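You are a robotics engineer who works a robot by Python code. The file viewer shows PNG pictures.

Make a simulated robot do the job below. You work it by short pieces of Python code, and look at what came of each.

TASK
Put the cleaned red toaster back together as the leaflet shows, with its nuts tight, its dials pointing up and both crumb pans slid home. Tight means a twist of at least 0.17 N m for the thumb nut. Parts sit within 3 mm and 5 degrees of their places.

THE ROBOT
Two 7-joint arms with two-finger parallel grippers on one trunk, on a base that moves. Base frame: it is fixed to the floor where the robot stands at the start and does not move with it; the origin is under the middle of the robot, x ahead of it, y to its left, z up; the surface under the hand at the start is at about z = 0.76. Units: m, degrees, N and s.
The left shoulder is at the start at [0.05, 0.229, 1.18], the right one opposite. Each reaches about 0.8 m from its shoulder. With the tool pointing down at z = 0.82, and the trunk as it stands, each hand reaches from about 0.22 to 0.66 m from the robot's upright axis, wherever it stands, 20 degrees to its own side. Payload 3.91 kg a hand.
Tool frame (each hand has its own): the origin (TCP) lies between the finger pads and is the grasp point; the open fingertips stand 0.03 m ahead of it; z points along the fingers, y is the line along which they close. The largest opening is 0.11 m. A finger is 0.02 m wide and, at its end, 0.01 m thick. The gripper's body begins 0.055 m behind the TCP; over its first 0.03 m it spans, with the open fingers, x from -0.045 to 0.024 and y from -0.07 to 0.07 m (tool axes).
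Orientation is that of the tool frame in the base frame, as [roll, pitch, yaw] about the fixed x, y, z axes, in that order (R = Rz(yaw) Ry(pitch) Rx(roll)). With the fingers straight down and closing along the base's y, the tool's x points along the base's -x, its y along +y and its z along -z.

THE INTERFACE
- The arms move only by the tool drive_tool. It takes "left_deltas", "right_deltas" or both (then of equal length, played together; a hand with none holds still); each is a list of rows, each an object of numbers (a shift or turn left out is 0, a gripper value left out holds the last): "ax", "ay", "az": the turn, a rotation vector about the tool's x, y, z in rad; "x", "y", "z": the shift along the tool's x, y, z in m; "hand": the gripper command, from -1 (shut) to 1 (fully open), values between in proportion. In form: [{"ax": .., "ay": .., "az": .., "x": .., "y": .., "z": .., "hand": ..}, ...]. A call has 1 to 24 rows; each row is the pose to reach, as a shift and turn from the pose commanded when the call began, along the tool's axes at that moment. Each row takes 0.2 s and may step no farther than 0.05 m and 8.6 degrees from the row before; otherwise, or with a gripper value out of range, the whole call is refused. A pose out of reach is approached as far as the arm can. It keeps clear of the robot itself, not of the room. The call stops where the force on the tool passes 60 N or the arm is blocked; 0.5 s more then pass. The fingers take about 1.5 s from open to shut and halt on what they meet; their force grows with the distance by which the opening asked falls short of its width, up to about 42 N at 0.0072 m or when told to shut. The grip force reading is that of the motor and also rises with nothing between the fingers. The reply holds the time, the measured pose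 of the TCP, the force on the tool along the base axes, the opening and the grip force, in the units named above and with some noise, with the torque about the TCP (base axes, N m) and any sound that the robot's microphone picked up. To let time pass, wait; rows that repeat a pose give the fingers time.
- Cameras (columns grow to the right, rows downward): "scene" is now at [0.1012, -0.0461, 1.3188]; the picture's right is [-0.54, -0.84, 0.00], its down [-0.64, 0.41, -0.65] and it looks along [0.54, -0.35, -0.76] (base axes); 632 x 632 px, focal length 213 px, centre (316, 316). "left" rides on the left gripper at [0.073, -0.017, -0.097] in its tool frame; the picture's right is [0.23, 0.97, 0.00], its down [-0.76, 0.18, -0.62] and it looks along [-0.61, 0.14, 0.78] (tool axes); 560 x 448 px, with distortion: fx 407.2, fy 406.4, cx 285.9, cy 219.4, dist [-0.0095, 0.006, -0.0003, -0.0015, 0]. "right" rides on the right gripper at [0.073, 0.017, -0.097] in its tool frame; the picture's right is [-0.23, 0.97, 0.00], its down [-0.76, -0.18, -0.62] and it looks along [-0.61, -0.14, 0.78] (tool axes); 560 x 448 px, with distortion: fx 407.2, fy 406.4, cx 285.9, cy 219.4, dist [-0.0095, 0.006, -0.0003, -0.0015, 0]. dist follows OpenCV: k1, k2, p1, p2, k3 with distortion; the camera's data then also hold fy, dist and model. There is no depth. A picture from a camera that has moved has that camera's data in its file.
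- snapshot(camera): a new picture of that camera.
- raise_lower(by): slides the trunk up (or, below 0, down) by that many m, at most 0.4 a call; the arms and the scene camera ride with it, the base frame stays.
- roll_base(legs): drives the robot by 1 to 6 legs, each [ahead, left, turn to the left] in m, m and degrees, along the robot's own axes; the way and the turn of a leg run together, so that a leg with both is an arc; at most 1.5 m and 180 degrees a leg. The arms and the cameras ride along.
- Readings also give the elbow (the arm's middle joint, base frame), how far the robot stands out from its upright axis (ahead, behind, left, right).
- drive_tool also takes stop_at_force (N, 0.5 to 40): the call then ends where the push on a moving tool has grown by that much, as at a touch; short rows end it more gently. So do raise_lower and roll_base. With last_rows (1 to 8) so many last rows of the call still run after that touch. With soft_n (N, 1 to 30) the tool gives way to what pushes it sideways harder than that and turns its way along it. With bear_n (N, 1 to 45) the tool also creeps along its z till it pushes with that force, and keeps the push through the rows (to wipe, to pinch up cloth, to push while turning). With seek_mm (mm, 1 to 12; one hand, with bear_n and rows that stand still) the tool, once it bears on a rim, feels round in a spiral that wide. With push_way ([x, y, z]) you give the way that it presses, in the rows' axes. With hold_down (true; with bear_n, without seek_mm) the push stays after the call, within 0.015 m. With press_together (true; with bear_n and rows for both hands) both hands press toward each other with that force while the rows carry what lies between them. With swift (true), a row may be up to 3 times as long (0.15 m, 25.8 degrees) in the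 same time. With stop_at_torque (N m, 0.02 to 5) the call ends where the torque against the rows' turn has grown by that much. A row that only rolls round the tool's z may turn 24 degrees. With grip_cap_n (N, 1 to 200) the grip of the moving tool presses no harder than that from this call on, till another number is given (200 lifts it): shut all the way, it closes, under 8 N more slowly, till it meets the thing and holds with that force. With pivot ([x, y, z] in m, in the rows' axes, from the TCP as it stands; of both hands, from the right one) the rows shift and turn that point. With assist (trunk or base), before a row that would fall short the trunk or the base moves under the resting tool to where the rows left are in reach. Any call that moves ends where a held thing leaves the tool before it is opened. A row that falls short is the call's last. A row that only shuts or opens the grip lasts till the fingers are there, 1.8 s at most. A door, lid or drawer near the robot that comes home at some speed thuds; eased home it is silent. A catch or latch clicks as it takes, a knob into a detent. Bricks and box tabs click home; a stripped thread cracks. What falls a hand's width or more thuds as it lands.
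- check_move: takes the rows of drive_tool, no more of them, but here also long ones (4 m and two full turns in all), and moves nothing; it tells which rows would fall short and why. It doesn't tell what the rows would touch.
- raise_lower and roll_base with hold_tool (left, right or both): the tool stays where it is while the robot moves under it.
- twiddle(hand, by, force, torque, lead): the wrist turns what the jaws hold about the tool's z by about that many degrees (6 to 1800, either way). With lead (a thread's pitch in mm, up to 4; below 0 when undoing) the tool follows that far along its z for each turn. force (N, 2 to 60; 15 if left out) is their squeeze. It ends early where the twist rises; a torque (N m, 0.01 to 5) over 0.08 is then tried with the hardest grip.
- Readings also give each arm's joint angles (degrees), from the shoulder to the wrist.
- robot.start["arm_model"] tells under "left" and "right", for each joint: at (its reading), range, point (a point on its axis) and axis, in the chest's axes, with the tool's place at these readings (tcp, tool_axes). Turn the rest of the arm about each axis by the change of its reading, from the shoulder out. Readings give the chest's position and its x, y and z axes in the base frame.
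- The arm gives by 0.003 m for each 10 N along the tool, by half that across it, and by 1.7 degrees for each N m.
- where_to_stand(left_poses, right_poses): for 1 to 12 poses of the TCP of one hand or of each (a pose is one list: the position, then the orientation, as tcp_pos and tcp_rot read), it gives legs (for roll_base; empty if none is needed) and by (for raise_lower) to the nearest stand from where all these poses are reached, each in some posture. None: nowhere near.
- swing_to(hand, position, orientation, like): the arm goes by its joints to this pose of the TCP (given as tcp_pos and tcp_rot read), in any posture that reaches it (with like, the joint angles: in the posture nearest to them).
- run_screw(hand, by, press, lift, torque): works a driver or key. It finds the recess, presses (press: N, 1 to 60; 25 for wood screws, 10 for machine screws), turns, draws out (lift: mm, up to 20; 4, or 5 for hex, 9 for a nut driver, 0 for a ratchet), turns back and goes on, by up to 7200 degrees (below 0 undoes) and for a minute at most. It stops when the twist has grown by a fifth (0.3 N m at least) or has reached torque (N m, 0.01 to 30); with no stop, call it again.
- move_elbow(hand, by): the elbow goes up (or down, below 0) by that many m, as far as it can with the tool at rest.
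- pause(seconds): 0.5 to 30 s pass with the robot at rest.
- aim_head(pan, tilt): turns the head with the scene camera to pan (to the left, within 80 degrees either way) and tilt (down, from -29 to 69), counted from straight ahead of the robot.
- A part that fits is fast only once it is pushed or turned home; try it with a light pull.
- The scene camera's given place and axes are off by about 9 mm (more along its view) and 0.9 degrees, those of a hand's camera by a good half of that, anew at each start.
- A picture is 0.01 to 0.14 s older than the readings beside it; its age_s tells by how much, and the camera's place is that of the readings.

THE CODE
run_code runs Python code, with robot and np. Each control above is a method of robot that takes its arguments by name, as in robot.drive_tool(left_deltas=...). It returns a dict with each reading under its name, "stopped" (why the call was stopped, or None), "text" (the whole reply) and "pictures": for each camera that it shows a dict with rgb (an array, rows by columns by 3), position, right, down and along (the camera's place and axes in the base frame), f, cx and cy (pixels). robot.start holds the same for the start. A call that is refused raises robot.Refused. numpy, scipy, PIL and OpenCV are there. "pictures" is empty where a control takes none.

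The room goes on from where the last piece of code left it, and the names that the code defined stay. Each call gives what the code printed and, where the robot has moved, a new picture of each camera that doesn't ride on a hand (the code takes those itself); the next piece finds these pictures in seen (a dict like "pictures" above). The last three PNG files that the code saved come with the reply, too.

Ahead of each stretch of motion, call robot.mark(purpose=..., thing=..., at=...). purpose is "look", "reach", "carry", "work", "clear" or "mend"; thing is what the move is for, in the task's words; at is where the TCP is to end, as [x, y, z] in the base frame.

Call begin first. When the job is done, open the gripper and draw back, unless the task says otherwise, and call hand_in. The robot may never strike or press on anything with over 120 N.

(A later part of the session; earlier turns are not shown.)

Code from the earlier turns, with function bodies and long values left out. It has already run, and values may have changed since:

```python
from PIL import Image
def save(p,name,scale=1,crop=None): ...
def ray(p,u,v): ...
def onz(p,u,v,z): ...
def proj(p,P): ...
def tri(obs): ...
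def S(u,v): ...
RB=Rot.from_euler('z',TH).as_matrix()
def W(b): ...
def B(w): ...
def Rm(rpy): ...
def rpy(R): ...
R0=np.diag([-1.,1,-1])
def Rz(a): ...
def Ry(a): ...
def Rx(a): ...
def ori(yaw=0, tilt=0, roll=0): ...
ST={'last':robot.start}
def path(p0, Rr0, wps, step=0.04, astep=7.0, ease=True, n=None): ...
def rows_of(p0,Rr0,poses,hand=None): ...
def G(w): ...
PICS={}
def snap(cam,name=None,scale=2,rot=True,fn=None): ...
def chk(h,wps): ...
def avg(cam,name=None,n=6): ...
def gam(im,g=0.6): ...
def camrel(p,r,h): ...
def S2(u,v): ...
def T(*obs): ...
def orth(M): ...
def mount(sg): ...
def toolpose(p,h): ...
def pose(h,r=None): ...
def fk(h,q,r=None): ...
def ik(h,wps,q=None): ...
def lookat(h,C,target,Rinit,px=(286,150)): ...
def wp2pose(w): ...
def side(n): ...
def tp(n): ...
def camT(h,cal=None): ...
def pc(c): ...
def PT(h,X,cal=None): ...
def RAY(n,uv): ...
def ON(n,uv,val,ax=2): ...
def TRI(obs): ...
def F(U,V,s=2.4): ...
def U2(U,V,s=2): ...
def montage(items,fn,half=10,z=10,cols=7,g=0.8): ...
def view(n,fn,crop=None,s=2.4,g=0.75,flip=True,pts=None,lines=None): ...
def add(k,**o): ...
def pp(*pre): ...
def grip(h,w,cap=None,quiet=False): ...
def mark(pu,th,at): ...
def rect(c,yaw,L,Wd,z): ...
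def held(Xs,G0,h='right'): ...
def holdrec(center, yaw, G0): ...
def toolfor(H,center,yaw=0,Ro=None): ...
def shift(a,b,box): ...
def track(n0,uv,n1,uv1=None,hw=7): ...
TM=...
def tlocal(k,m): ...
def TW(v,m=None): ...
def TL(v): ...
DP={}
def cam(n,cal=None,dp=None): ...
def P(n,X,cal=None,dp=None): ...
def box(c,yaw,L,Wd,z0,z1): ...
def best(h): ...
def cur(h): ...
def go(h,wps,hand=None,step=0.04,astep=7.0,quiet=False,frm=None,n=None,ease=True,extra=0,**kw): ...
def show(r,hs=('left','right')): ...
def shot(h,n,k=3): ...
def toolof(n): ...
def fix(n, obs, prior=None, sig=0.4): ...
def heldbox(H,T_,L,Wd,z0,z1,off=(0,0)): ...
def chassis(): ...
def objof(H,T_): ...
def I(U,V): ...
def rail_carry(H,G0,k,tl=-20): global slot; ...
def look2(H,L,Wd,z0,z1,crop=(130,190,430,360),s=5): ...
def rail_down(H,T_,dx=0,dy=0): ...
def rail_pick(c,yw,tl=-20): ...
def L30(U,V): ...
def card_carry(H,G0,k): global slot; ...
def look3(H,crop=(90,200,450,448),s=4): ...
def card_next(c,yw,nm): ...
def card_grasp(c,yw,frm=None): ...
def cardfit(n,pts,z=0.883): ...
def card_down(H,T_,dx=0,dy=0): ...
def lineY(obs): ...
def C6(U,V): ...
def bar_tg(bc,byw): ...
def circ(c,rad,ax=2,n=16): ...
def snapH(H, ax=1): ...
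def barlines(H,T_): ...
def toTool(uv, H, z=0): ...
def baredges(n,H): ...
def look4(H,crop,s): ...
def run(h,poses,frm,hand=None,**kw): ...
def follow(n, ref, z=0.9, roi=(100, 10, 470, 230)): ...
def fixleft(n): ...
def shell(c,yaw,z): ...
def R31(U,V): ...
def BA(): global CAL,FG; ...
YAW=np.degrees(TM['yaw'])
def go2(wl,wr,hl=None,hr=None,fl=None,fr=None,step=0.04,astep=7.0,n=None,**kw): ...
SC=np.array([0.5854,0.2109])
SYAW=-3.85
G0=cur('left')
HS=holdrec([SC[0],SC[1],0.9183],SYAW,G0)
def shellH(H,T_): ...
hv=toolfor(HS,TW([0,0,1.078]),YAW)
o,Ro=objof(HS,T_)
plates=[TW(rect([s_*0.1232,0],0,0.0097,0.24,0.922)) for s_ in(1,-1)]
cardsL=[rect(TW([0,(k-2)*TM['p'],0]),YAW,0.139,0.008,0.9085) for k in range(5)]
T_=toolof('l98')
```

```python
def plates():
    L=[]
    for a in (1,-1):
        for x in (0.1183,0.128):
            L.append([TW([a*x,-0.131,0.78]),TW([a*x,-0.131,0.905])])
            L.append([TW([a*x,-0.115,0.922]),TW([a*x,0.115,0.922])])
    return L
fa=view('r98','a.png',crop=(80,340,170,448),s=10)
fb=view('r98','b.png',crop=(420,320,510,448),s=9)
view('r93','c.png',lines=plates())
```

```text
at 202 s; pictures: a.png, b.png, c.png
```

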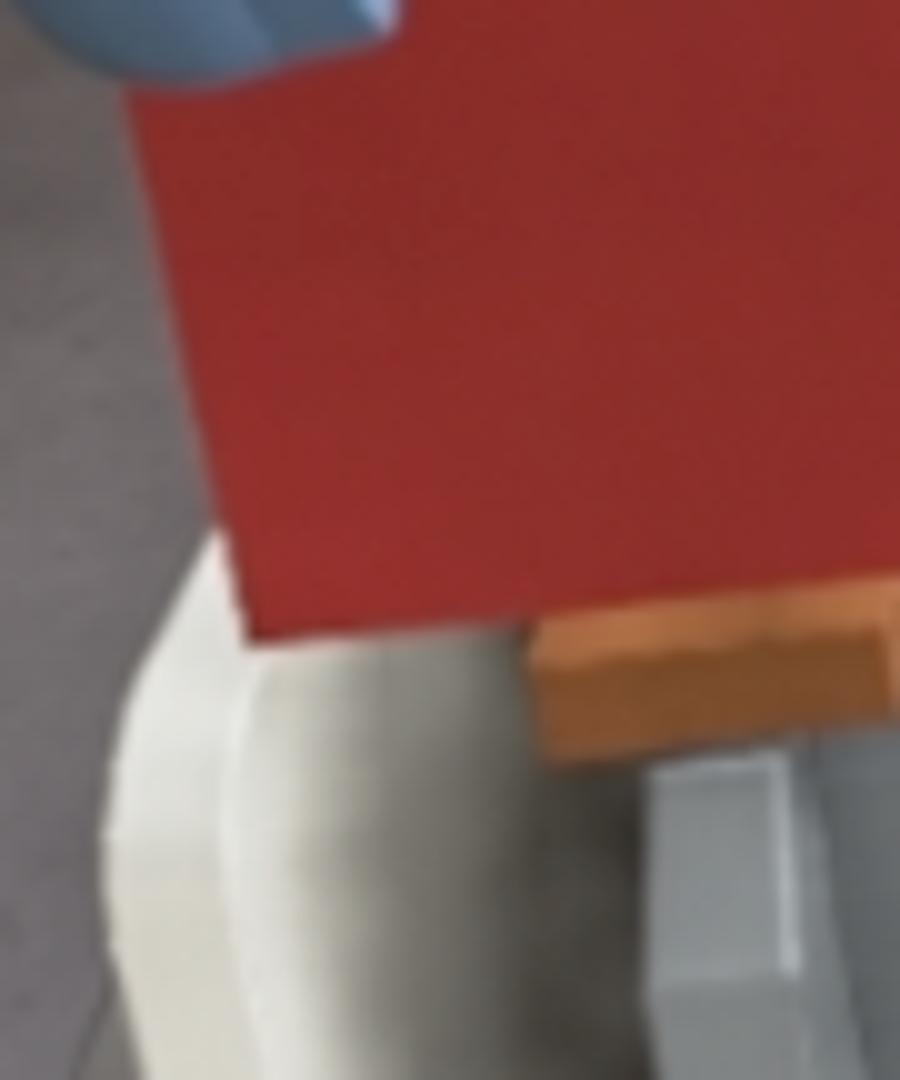

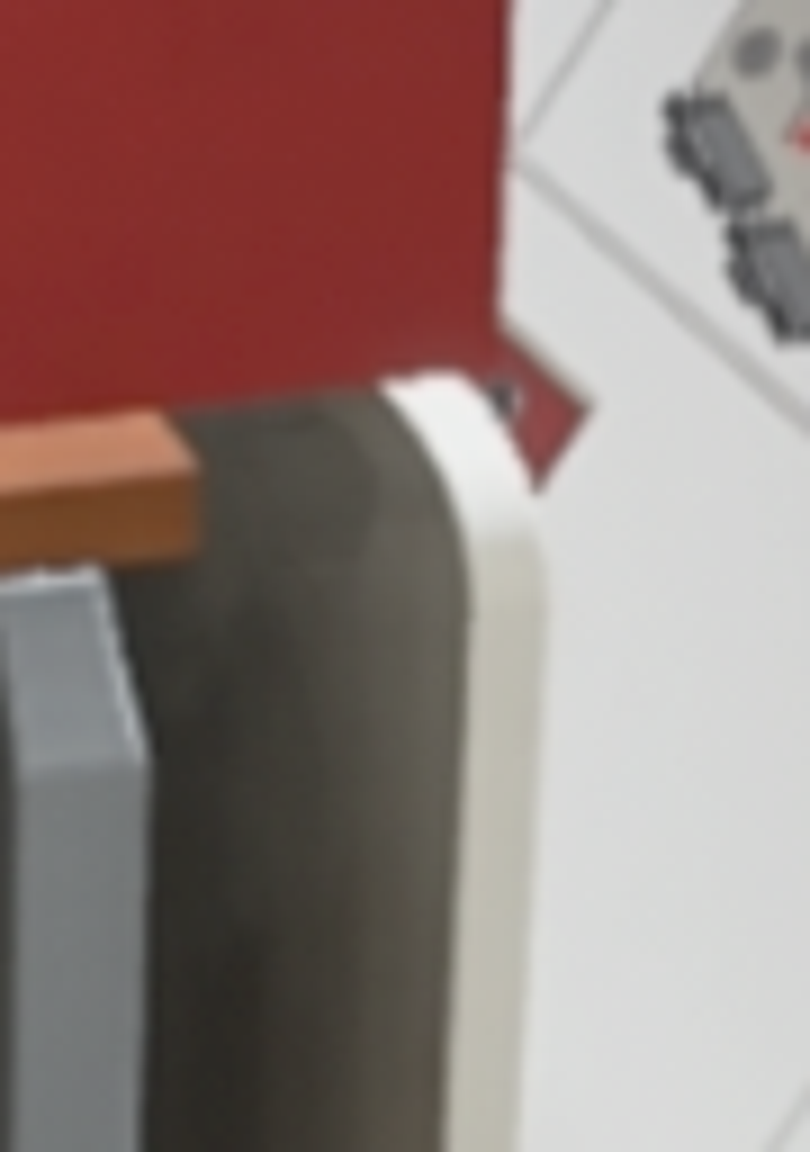

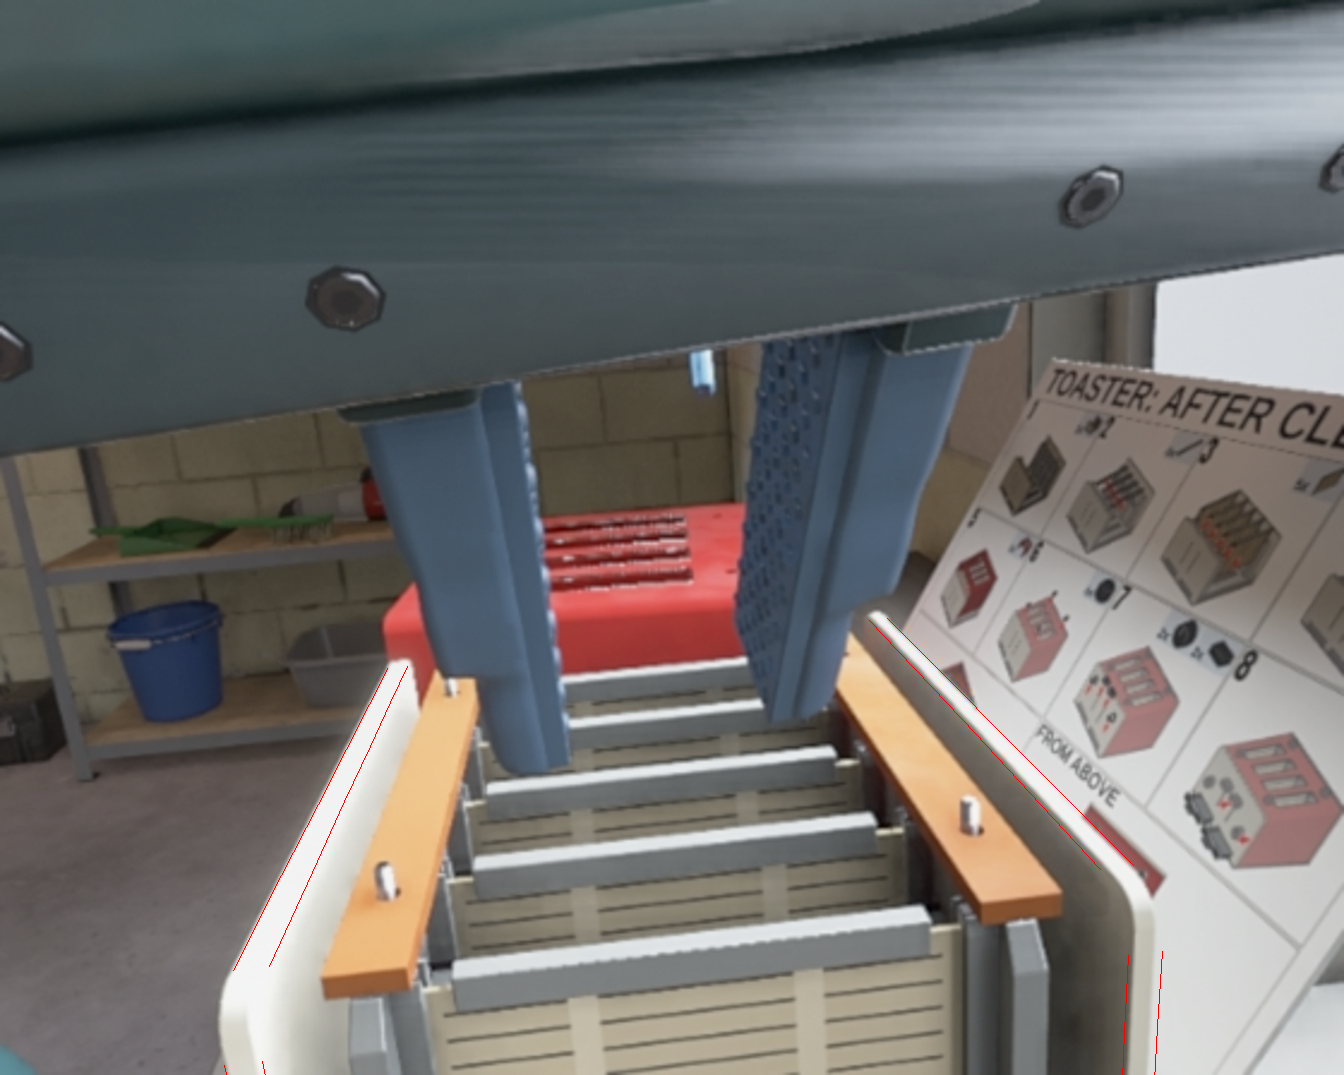

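```python
def ONL(n,uv,val,ax=1):
    o,d=RAY(n,uv); o_=TL(o); d_=TL(o+d)-o_; return o_+d_*(val-o_[ax])/d_[ax]
for y in (-0.127,-0.129,-0.131,-0.133):
    print('y',y)
    print(' shell front corner',ONL('r98',fa(250,645),y),' edge',ONL('r98',fa(122,100),y))
    print(' shell back corner',ONL('r98',fb(497,315),y),' edge',ONL('r98',fb(513,20),y))
    print(' front plate in',ONL('r98',fa(265,1070),y),'out',ONL('r98',fa(138,1070),y), ONL('r98',fa(222,850),y),ONL('r98',fa(103,850),y))
    print(' back plate in',ONL('r98',fb(443,1140),y),'out',ONL('r98',fb(520,1140),y),ONL('r98',fb(468,640),y),ONL('r98',fb(548,640),y))
print(TL(cam('r98')[0]))
for n in ['r93','r98']:
    print(n,DP[n], P(n,[TW([a*0.0928,-0.0809,0.9285]) for a in (1,-1)]))
```

```text
y -0.127
 shell front corner [-0.1178 -0.127   0.9291]  edge [-0.1186 -0.127   0.9678]
 shell back corner [ 0.1233 -0.127   0.9346]  edge [ 0.1232 -0.127   0.9585]
 front plate in [-0.1225 -0.127   0.8974] out [-0.1304 -0.127   0.8986] [-0.1222 -0.127   0.9143] [-0.1295 -0.127   0.9153]
 back plate in [ 0.1225 -0.127   0.8618] out [ 0.1288 -0.127   0.8609] [ 0.1224 -0.127   0.9071] [ 0.1287 -0.127   0.9063]
y -0.129
 shell front corner [-0.1169 -0.129   0.9305]  edge [-0.1177 -0.129   0.9689]
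 shell back corner [ 0.122 -0.129  0.936]  edge [ 0.122  -0.129   0.9596]
 front plate in [-0.1215 -0.129   0.8991] out [-0.1294 -0.129   0.9003] [-0.1213 -0.129   0.9159] [-0.1285 -0.129   0.9169]
 back plate in [ 0.1213 -0.129   0.8638] out [ 0.1275 -0.129   0.8629] [ 0.1212 -0.129   0.9088] [ 0.1274 -0.129   0.9079]
y -0.131
 shell front corner [-0.116  -0.131   0.9319]  edge [-0.1168 -0.131   0.97  ]
 shell back corner [ 0.1208 -0.131   0.9374]  edge [ 0.1208 -0.131   0.9608]
 front plate in [-0.1206 -0.131   0.9008] out [-0.1284 -0.131   0.902 ] [-0.1203 -0.131   0.9174] [-0.1275 -0.131   0.9184]
 back plate in [ 0.1201 -0.131   0.8658] out [ 0.1263 -0.131   0.8649] [ 0.1199 -0.131   0.9104] [ 0.1261 -0.131   0.9095]
y -0.133
 shell front corner [-0.1151 -0.133   0.9333]  edge [-0.1159 -0.133   0.971 ]
 shell back corner [ 0.1196 -0.133   0.9387]  edge [ 0.1196 -0.133   0.962 ]
 front plate in [-0.1197 -0.133   0.9025] out [-0.1274 -0.133   0.9036] [-0.1194 -0.133   0.919 ] [-0.1265 -0.133   0.92  ]
 back plate in [ 0.1189 -0.133   0.8678] out [ 0.125  -0.133   0.8669] [ 0.1187 -0.133   0.912 ] [ 0.1248 -0.133   0.9112]
[-0.0165 -0.3556  1.0919]
r93 [ 0.0009 -0.001  -0.001   0.0007 -0.0003 -0.0009] [[156.2296 114.2977]
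 [400.6466  87.0445]]
r98 [ 0.0001 -0.0007 -0.0014  0.0009 -0.0001  0.0001] [[156.8386 114.1241]
 [400.8135  87.6159]]
at 202 s; pictures: none, as the robot has not moved
```

```python
from scipy import ndimage as ndi
def edgepts(n,A_,B_,k=15,half=4,chan=None,sign=0):
    # sub-pixel edge points near the image segment A_-B_
    im=PICS[n]['rgb'].astype(float); im=im.mean(2) if chan is None else chan(im)
    A_=np.array(A_,float);B_=np.array(B_,float); t=(B_-A_)/np.linalg.norm(B_-A_); nn=np.array([-t[1],t[0]])
    out=[]; s=np.arange(-half,half+.01,0.1)
    for f in np.linspace(0,1,k):
        c=A_+(B_-A_)*f
        pr=np.mean([ndi.map_coordinates(im,[(c+t*j)[1]+nn[1]*s-.5,(c+t*j)[0]+nn[0]*s-.5],order=3,mode='nearest') for j in(-2,-1,0,1,2)],0)
        g=np.gradient(ndi.gaussian_filter1d(pr,4)); g=np.abs(g) if sign==0 else g*sign
        out.append(c+nn*s[np.argmax(g)])
    return np.array(out)
red=lambda im:im[...,0]-0.5*(im[...,1]+im[...,2])
def lineloc(n,U0,U1,val,ax,**kw):
    e=edgepts(n,F(*U0),F(*U1),**kw); return np.array([ONL(n,u,val,ax) for u in e])
for nm,a,b in [('b1L',(355,290),(8,1040)),('mid L',(698,310),(490,1060)),('mid R',(805,325),(670,1060)),('b3 L',(1062,360),(1008,1060)),('b3 R',(1197,385),(1188,1060)),('b1R',(410,470),(178,1060)),('b0R',(175,225),(5,530))]:
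    L=lineloc('l98',a,b,1.080,2,chan=red,half=5)
    c=np.polyfit(L[:,0],L[:,1],1); print(nm,'x',L[[0,-1],0],'y0',round(c[1],4),'yaw',round(np.degrees(c[0]),2),'res',np.round(np.std(L[:,1]-np.polyval(c,L[:,0]))*1e3,2))
view('l98','a.png',crop=(80,150,330,448),s=4)
view('l98','b.png',crop=(280,150,530,448),s=4)
```

```text
b1L x [-0.0455  0.0628] y0 -0.0627 yaw -1.16 res 0.43
mid L x [-0.0513  0.0519] y0 -0.009 yaw -0.07 res 0.05
mid R x [-0.0515  0.0473] y0 0.0088 yaw 1.17 res 0.25
b3 L x [-0.0522  0.0392] y0 0.044 yaw -0.24 res 0.1
b3 R x [-0.0514  0.0349] y0 0.0625 yaw 0.01 res 0.1
b1R x [-0.0169  0.06  ] y0 -0.0438 yaw -0.01 res 0.1
b0R x [-0.053   0.0038] y0 -0.0973 yaw 0.09 res 0.05
at 202 s; pictures: a.png, b.png
```

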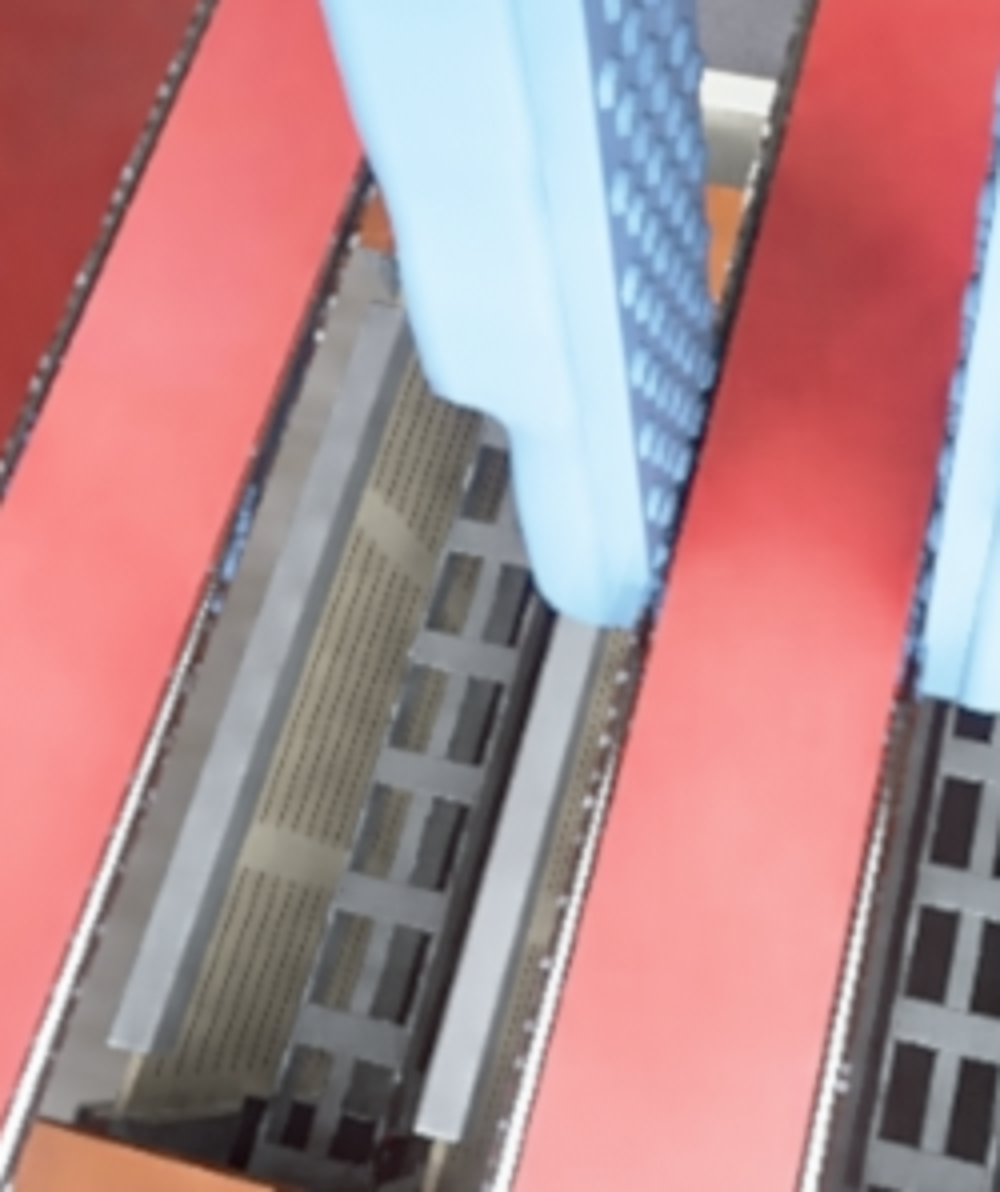

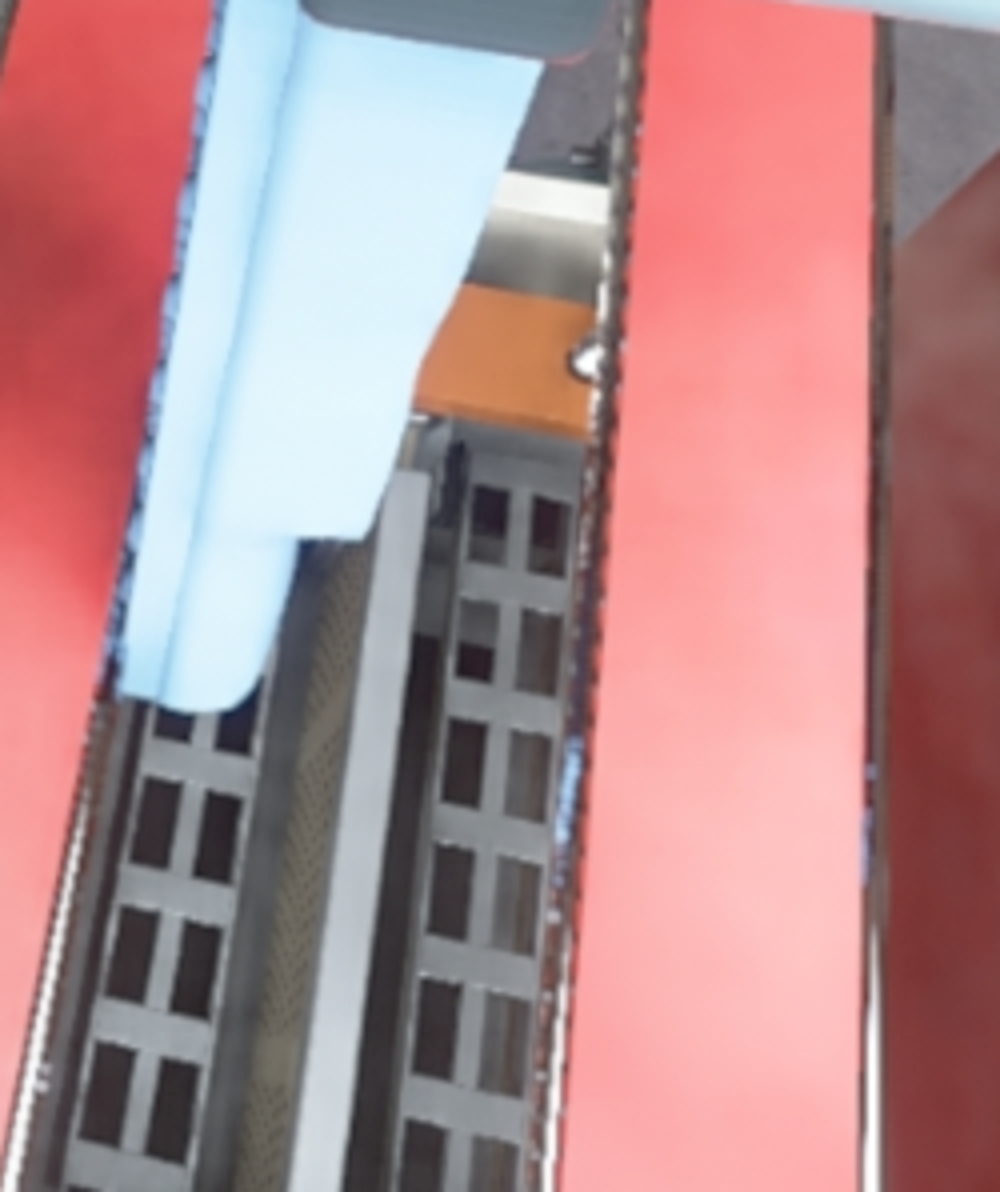

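```python
fa=view('l98','a.png',crop=(80,150,330,448),s=4); fb=view('l98','b.png',crop=(280,150,530,448),s=4)
def ll(n,f,a,b,val,ax=2,**kw):
    e=edgepts(n,f(*a),f(*b),**kw); return np.array([ONL(n,u,val,ax) for u in e])
print('plate outer',ll('l98',fa,(712,70),(765,77),0.922,k=4,half=2).mean(0), ll('l98',fb,(520,172),(598,184),0.922,k=4,half=2).mean(0))
print('plate inner',ll('l98',fa,(712,107),(760,113),0.922,k=4,half=2).mean(0), ll('l98',fb,(505,210),(595,223),0.922,k=4,half=2).mean(0))
for nm,f,a,b in [('c1L',fa,(360,330),(112,1030)),('c1R',fa,(400,330),(160,1030)),('c2L',fa,(552,635),(420,1120)),('c2R',fa,(598,635),(462,1125)),('c3L',fb,(385,490),(293,1170)),('c3R',fb,(428,490),(345,1170))]:
    L=ll('l98',f,a,b,0.914,half=2); c=np.polyfit(L[:,0],L[:,1],1); print(nm,'x',L[[0,-1],0],'y0',round(c[1],4),'yaw',round(np.degrees(c[0]),2),'res',np.round(np.std(L[:,1]-np.polyval(c,L[:,0]))*1e3,2))
print('stud',ONL('l98',fb(592,360),0.925,2))
print(DP['l98'])
```

```text
plate outer [-0.1283 -0.0494  0.922 ] [-0.1281  0.0719  0.922 ]
plate inner [-0.12  -0.048  0.922] [-0.1198  0.071   0.922 ]
c1L x [-0.0625  0.0658] y0 -0.1101 yaw -0.11 res 0.18
c1R x [-0.0641  0.0639] y0 -0.1027 yaw -0.01 res 0.04
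c2L x [-0.0129  0.0668] y0 -0.0565 yaw 0.08 res 0.05
c2R x [-0.0147  0.0659] y0 -0.0488 yaw -0.09 res 0.02
c3L x [-0.0628  0.0495] y0 0.0487 yaw 0.03 res 0.09
c3R x [-0.0644  0.0477] y0 0.0563 yaw -0.1 res 0.07
stud [-0.0905  0.08    0.925 ]
[ 0.0006 -0.0005  0.0001 -0.0006 -0.0001  0.0007]
at 202 s; pictures: a.png, b.png
```

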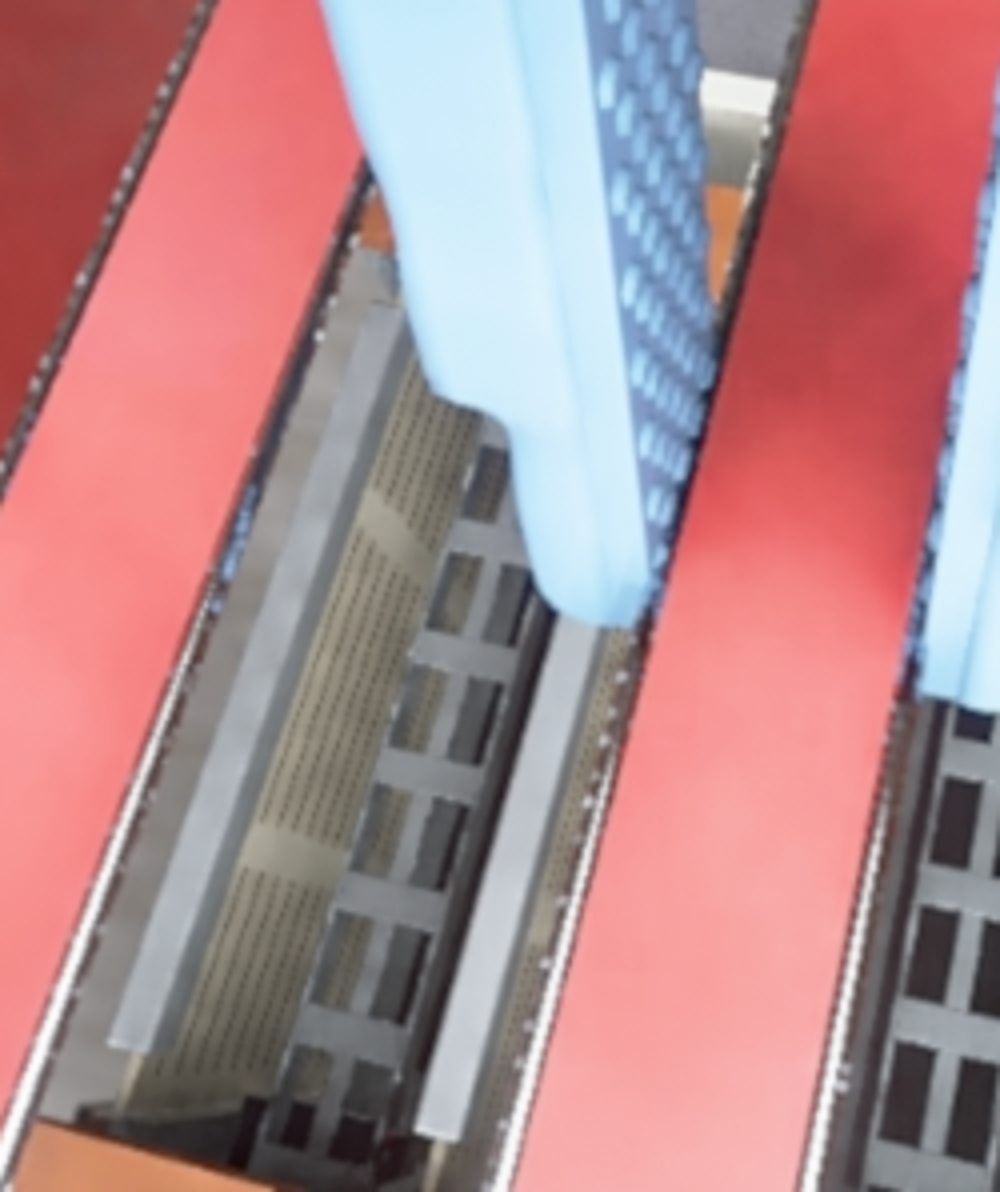

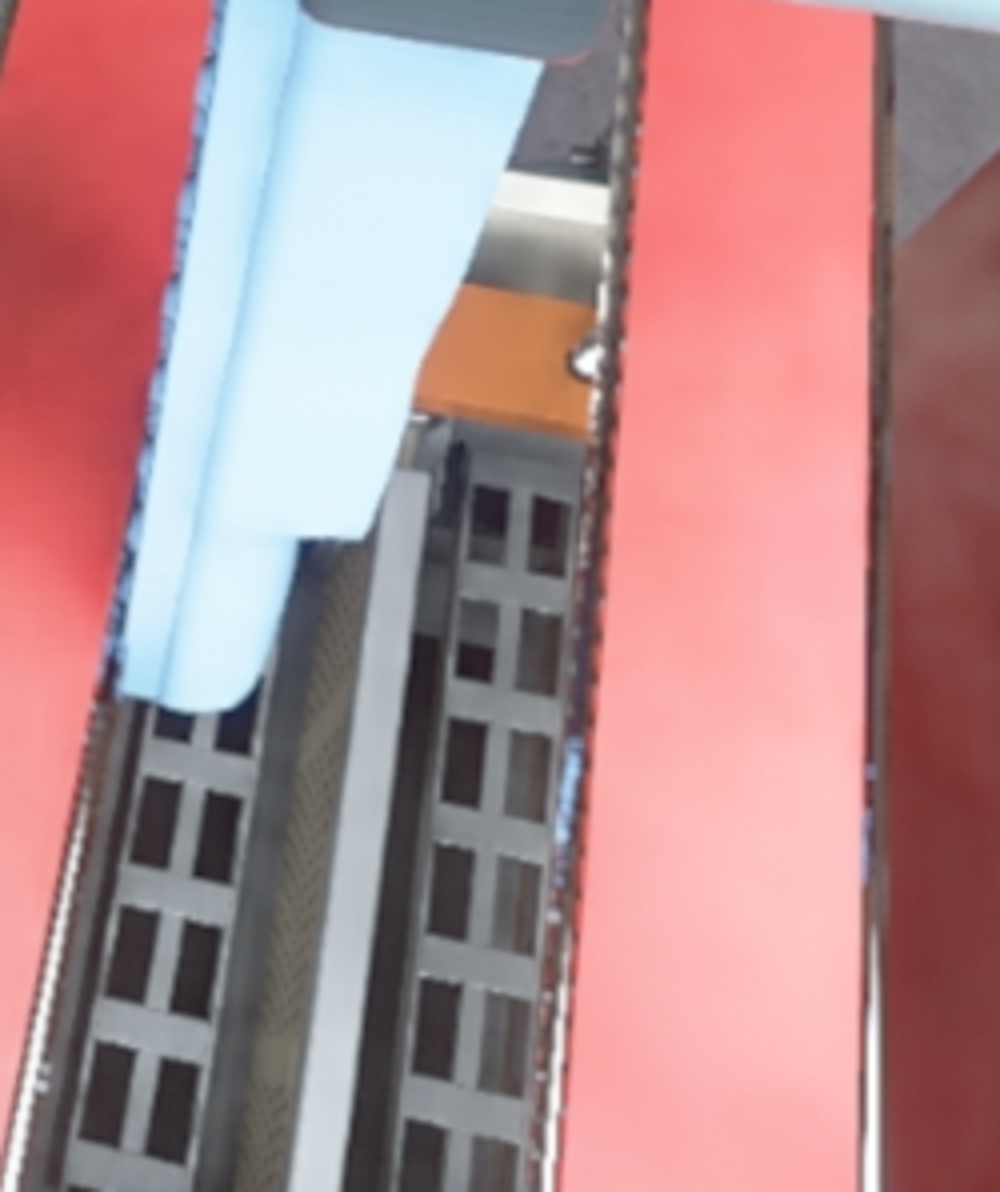

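```python
T_=toolof('l98')
pA,RA=toolfor(HS,TW([0,0,1.074]),YAW); pB,_=toolfor(HS,TW([0,0,0.937]),YAW)
mark('carry','red shell',toolfor(HS,TW([0,0,0.920]),YAW)[0])
poses=[(pA+[0,0,0.003],RA),(pA,RA)]+[(pA+(pB-pA)*f,RA) for f in np.linspace(0,1,15)[1:]]
r=run('left',poses,T_,stop_at_force=5)
shot('left','l99');shot('right','r99')
T_=toolof('l99'); print(TL(objof(HS,T_)[0]))
view('r99','a.png',lines=shellH(HS,T_)); view('l99','b.png',lines=shellH(HS,T_))
```

```text
left B [ 0.6045 -0.1208  0.9538] rot [  -0.05   14.74 -179.17] F [ 1.  -0.1 -4.4] M [-0.01  0.02 -0.06] w 0.0195 gf 42.2 q [102, -4, -100, 67, -89, 80, 71]
[-0.0009 -0.0009  0.9376]
at 208 s; pictures: scene, a.png, b.png
```

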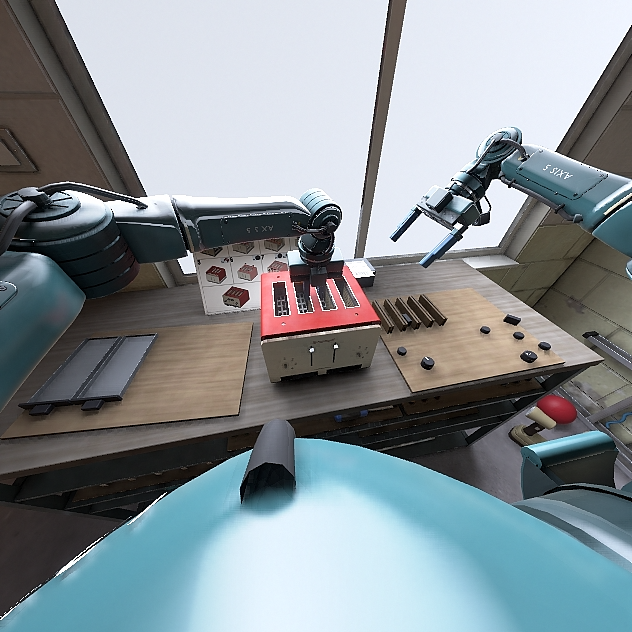

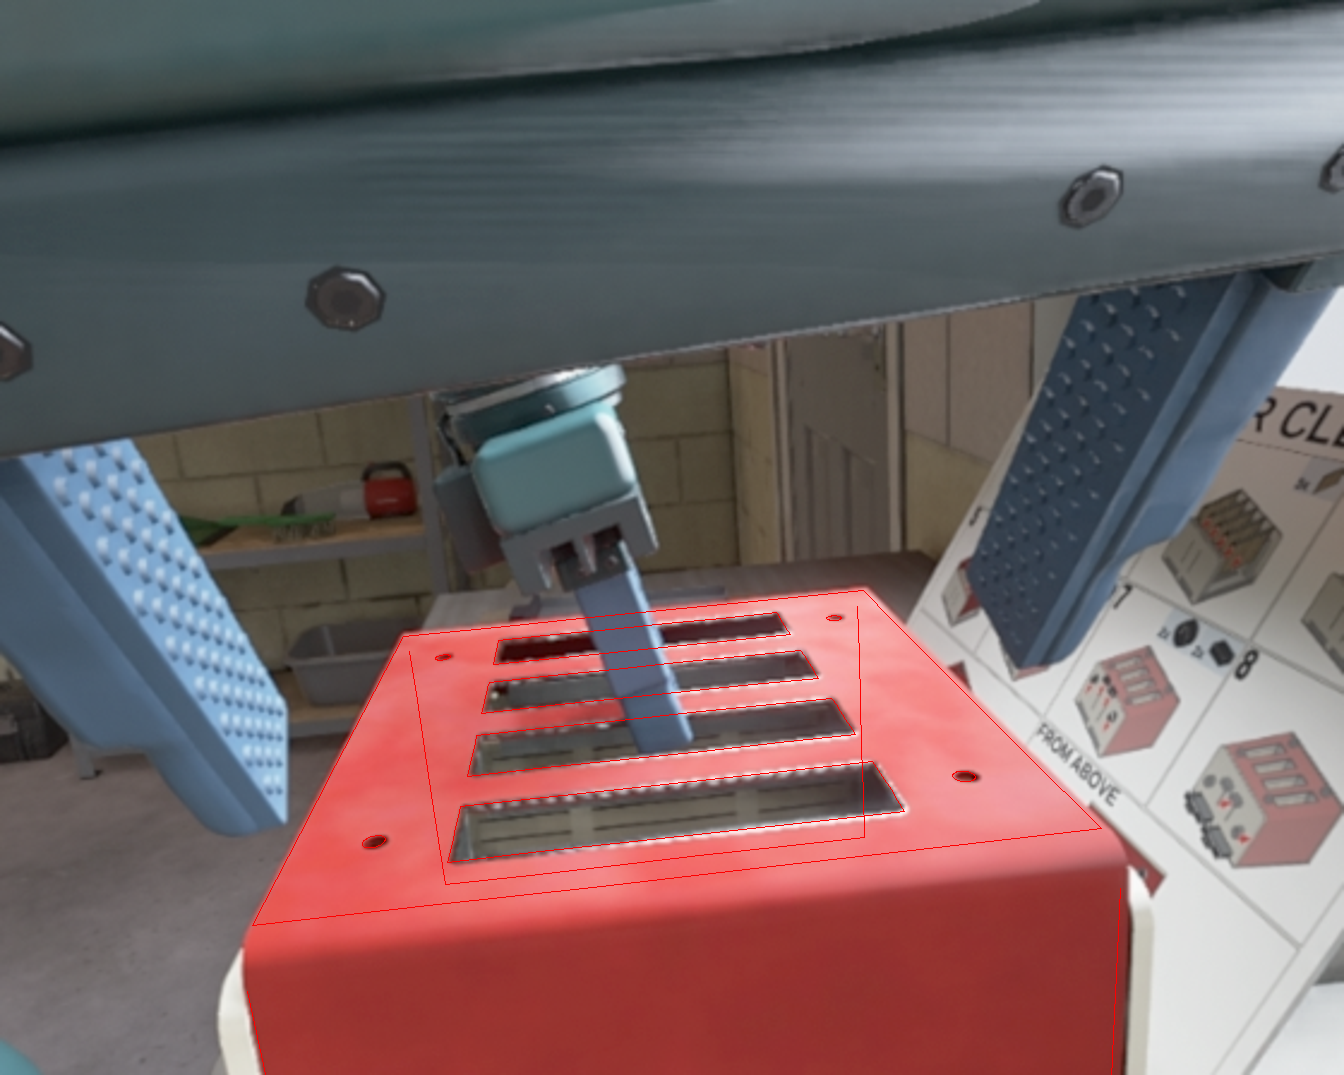

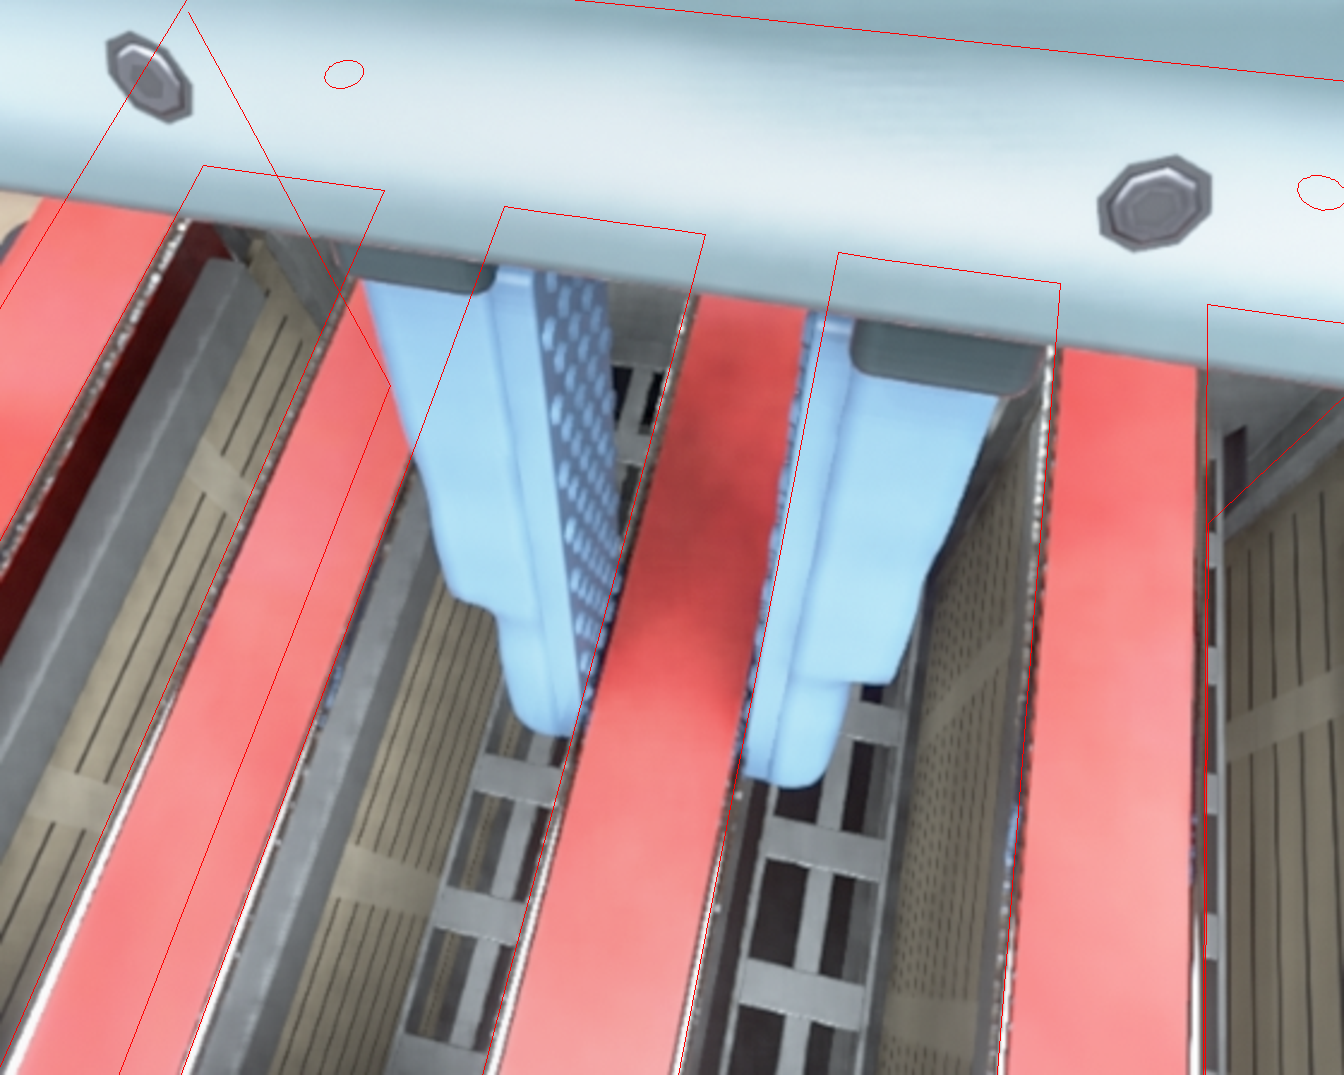

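```python
pA,RA=toolfor(HS,TW([0,0,0.932]),YAW); pB,_=toolfor(HS,TW([0,0,0.914]),YAW)
poses=[(pA,RA)]+[(pA+(pB-pA)*f,RA) for f in np.linspace(0,1,8)[1:]]
r=run('left',poses,T_,stop_at_force=7)
shot('left','l100');shot('right','r100')
T_=toolof('l100'); print(TL(objof(HS,T_)[0]))
view('r100','a.png'); view('l100','b.png',lines=shellH(HS,T_))
```

```text
STOPPED: stopped in row 7 (left hand): the force on the tool changed by as much as was asked; the commanded pose now lies on the row's line, as far along as the tool got
left B [ 0.606  -0.1189  0.9385] rot [  -0.01   14.62 -179.2 ] F [ 0.5 -1.  -2.1] M [-0.    0.05 -0.03] w 0.0195 gf 42.4 q [100, -4, -101, 67, -90, 79, 72]
  > stopped in row 7 (left hand): the force on the tool changed by as much as was asked; the commanded pose now lies on the row's line, as far along as the tool got
[0.0006 0.0009 0.9222]
at 210 s; pictures: scene, a.png, b.png
```

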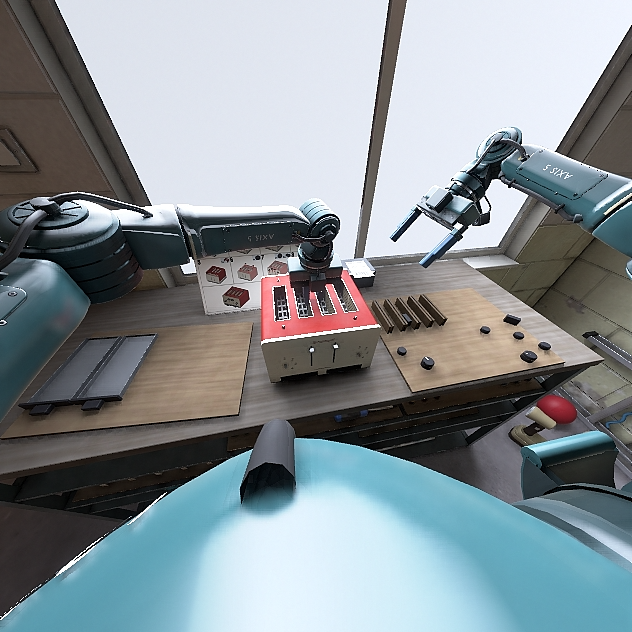

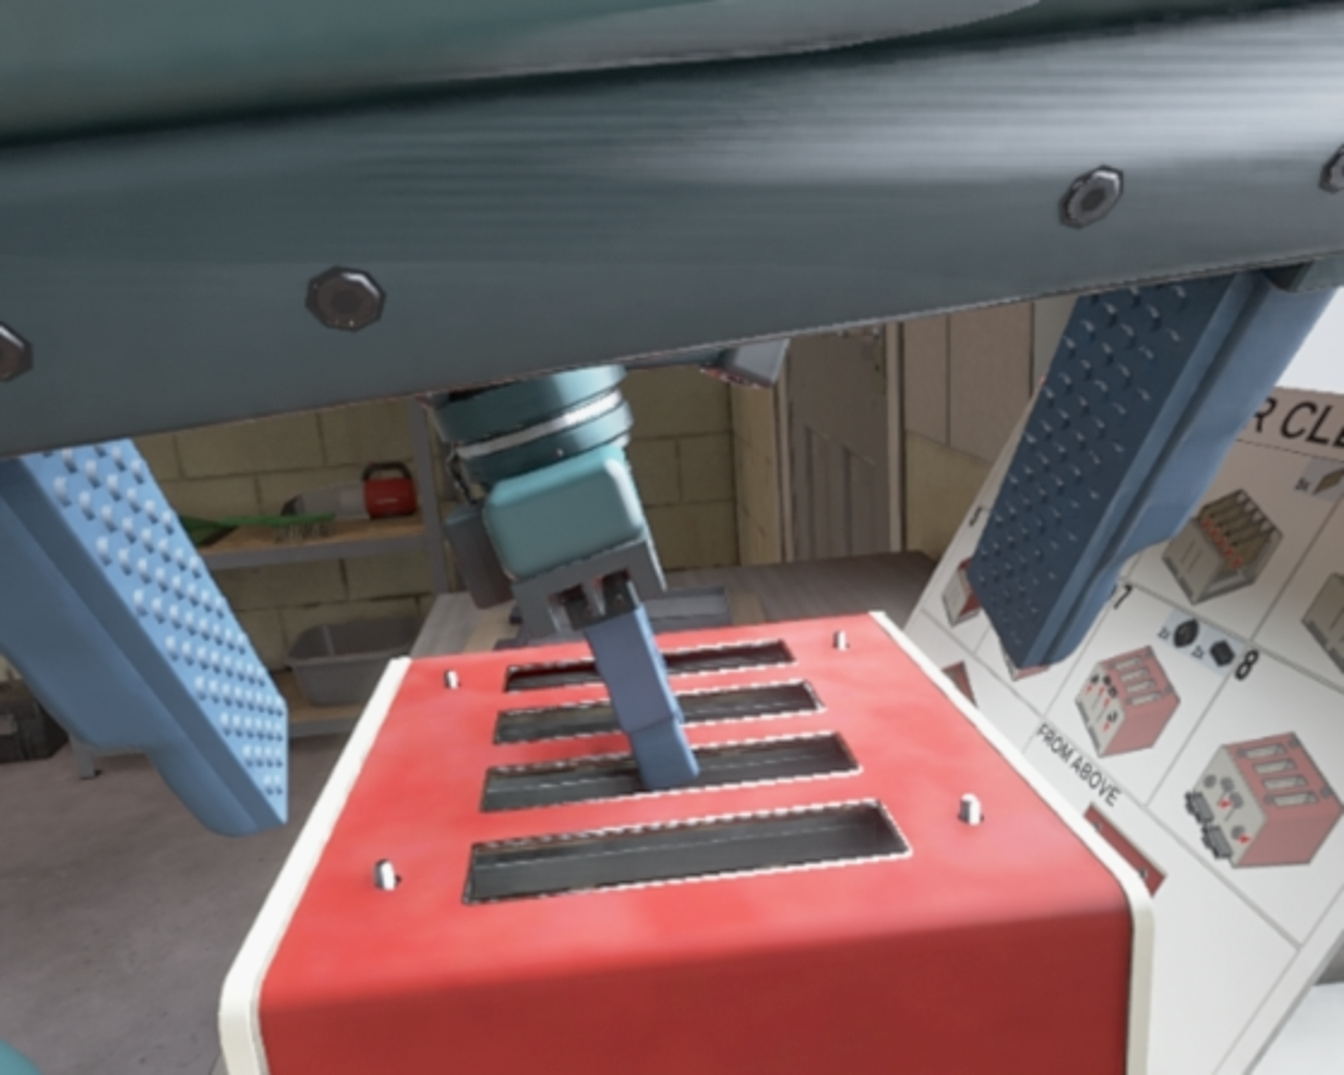

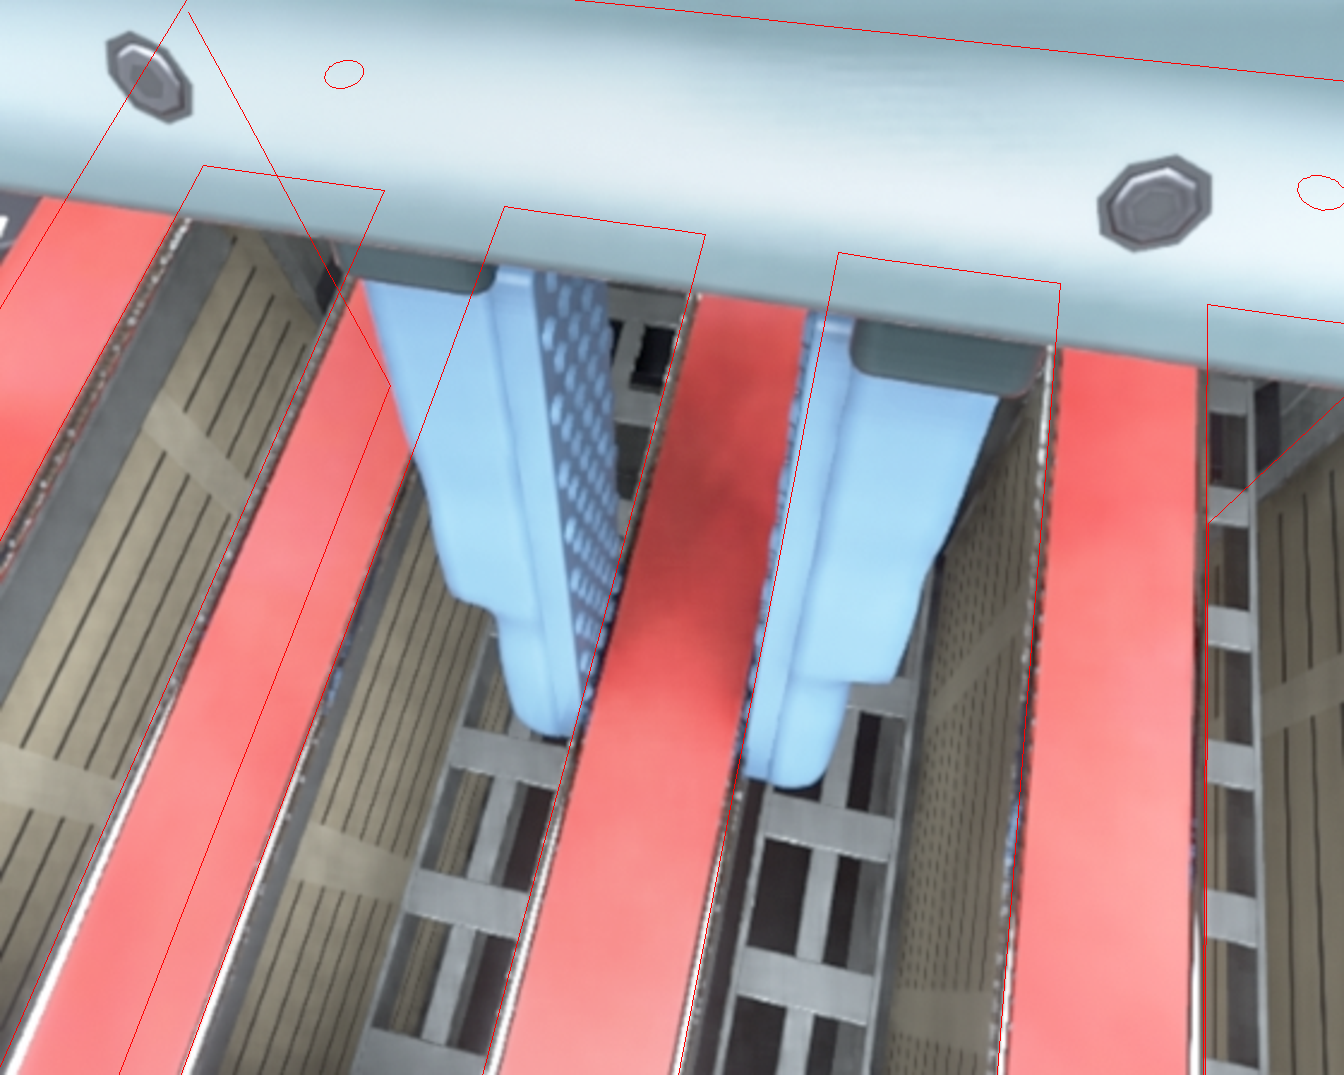

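```python
print([l for l in ST['last']['text'].split('\n') if 'stands' in l or 'chest' in l or 'trunk' in l or 'robot x' in l])
pO,RO=lookat('left',TW([-0.02,0.385,1.05]),TW([0,0,0.925]),ori(-99.5,40))
print(pO,rpy(RB.T@RO@R0.T))
pl,Rl=cur('left')
wl=[(pl+[0,0,0.05],Rl),(pO+[0,-0.08,0.02],ori(-130,25)),(pO,RO)]
print(ik('left',wl))
N1=np.array([0.5145,-0.3551,0.784])
wr=[(N1+[0.01,-0.01,0.13],ori(180,0)),(N1+[0,0,0.018],ori(180,0)),(N1+[0,0,0.2],ori(180,0)),(TW([0.0928,-0.0809,0.975]),ori(180,0))]
print(ik('right',wr))
print([j['range'] for j in robot.start['arm_model']['right']['joints']] if 'joints' in robot.start['arm_model']['right'] else robot.start['arm_model']['right'])
```

```text
['trunk travel left (down, up): [-0.32, 0.183]', 'robot x, y, heading: [0.0527, -0.069, -22.0]', 'stands out: [0.599, 0.295, 0.295, 0.529]', 'chest position: [0.0555, -0.0665, 1.0991]', 'chest axes: [[0.9264, -0.3766, -0.0002], [0.3766, 0.9264, 0.0], [0.0001, -0.0001, 1.0]]']
[0.5951 0.1444 1.0302] [  3.4704 -43.2168 -95.9599]
[ 95.  51. -85.  83. -51.  76. 116.]
[ 98.  13. -94.  41. -83.  94.  28.]
{'at': [58.43, 87.93, -26.53, 128.49, -69.68, 115.16, -135.48], 'range': [[-66.0, 170.0], [-23.0, 147.0], [-147.0, 147.0], [2.0, 144.0], [-164.0, 164.0], [-115.0, 115.0], [-172.0, 172.0]], 'point': [[0.05, -0.1646, 0.0], [0.05, -0.229, 0.0], [0.0529, -0.3219, -0.0018], [0.0765, -0.5385, 0.0047], [0.1495, -0.493, 0.0519], [0.2811, -0.3635, 0.1386], [0.2811, -0.3635, 0.0836]], 'axis': [[0.0, -1.0, 0.0], [-0.5235, 0.0, -0.852], [0.0307, -0.9993, -0.0189], [-0.5279, -0.0323, 0.8487], [0.6452, 0.6346, 0.4255], [-0.7013, 0.7129, 0.0], [0.0002, 0.0002, -1.0]], 'slides': [False, False, False, False, False, False, False], 'tcp': [0.2811, -0.3635, -0.0514], 'tool_axes': [[-1.0, -0.0001, -0.0002], [-0.0001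, 1.0, 0.0002], [0.0002, 0.0002, -1.0]]}
at 210 s; pictures: none, as the robot has not moved
```

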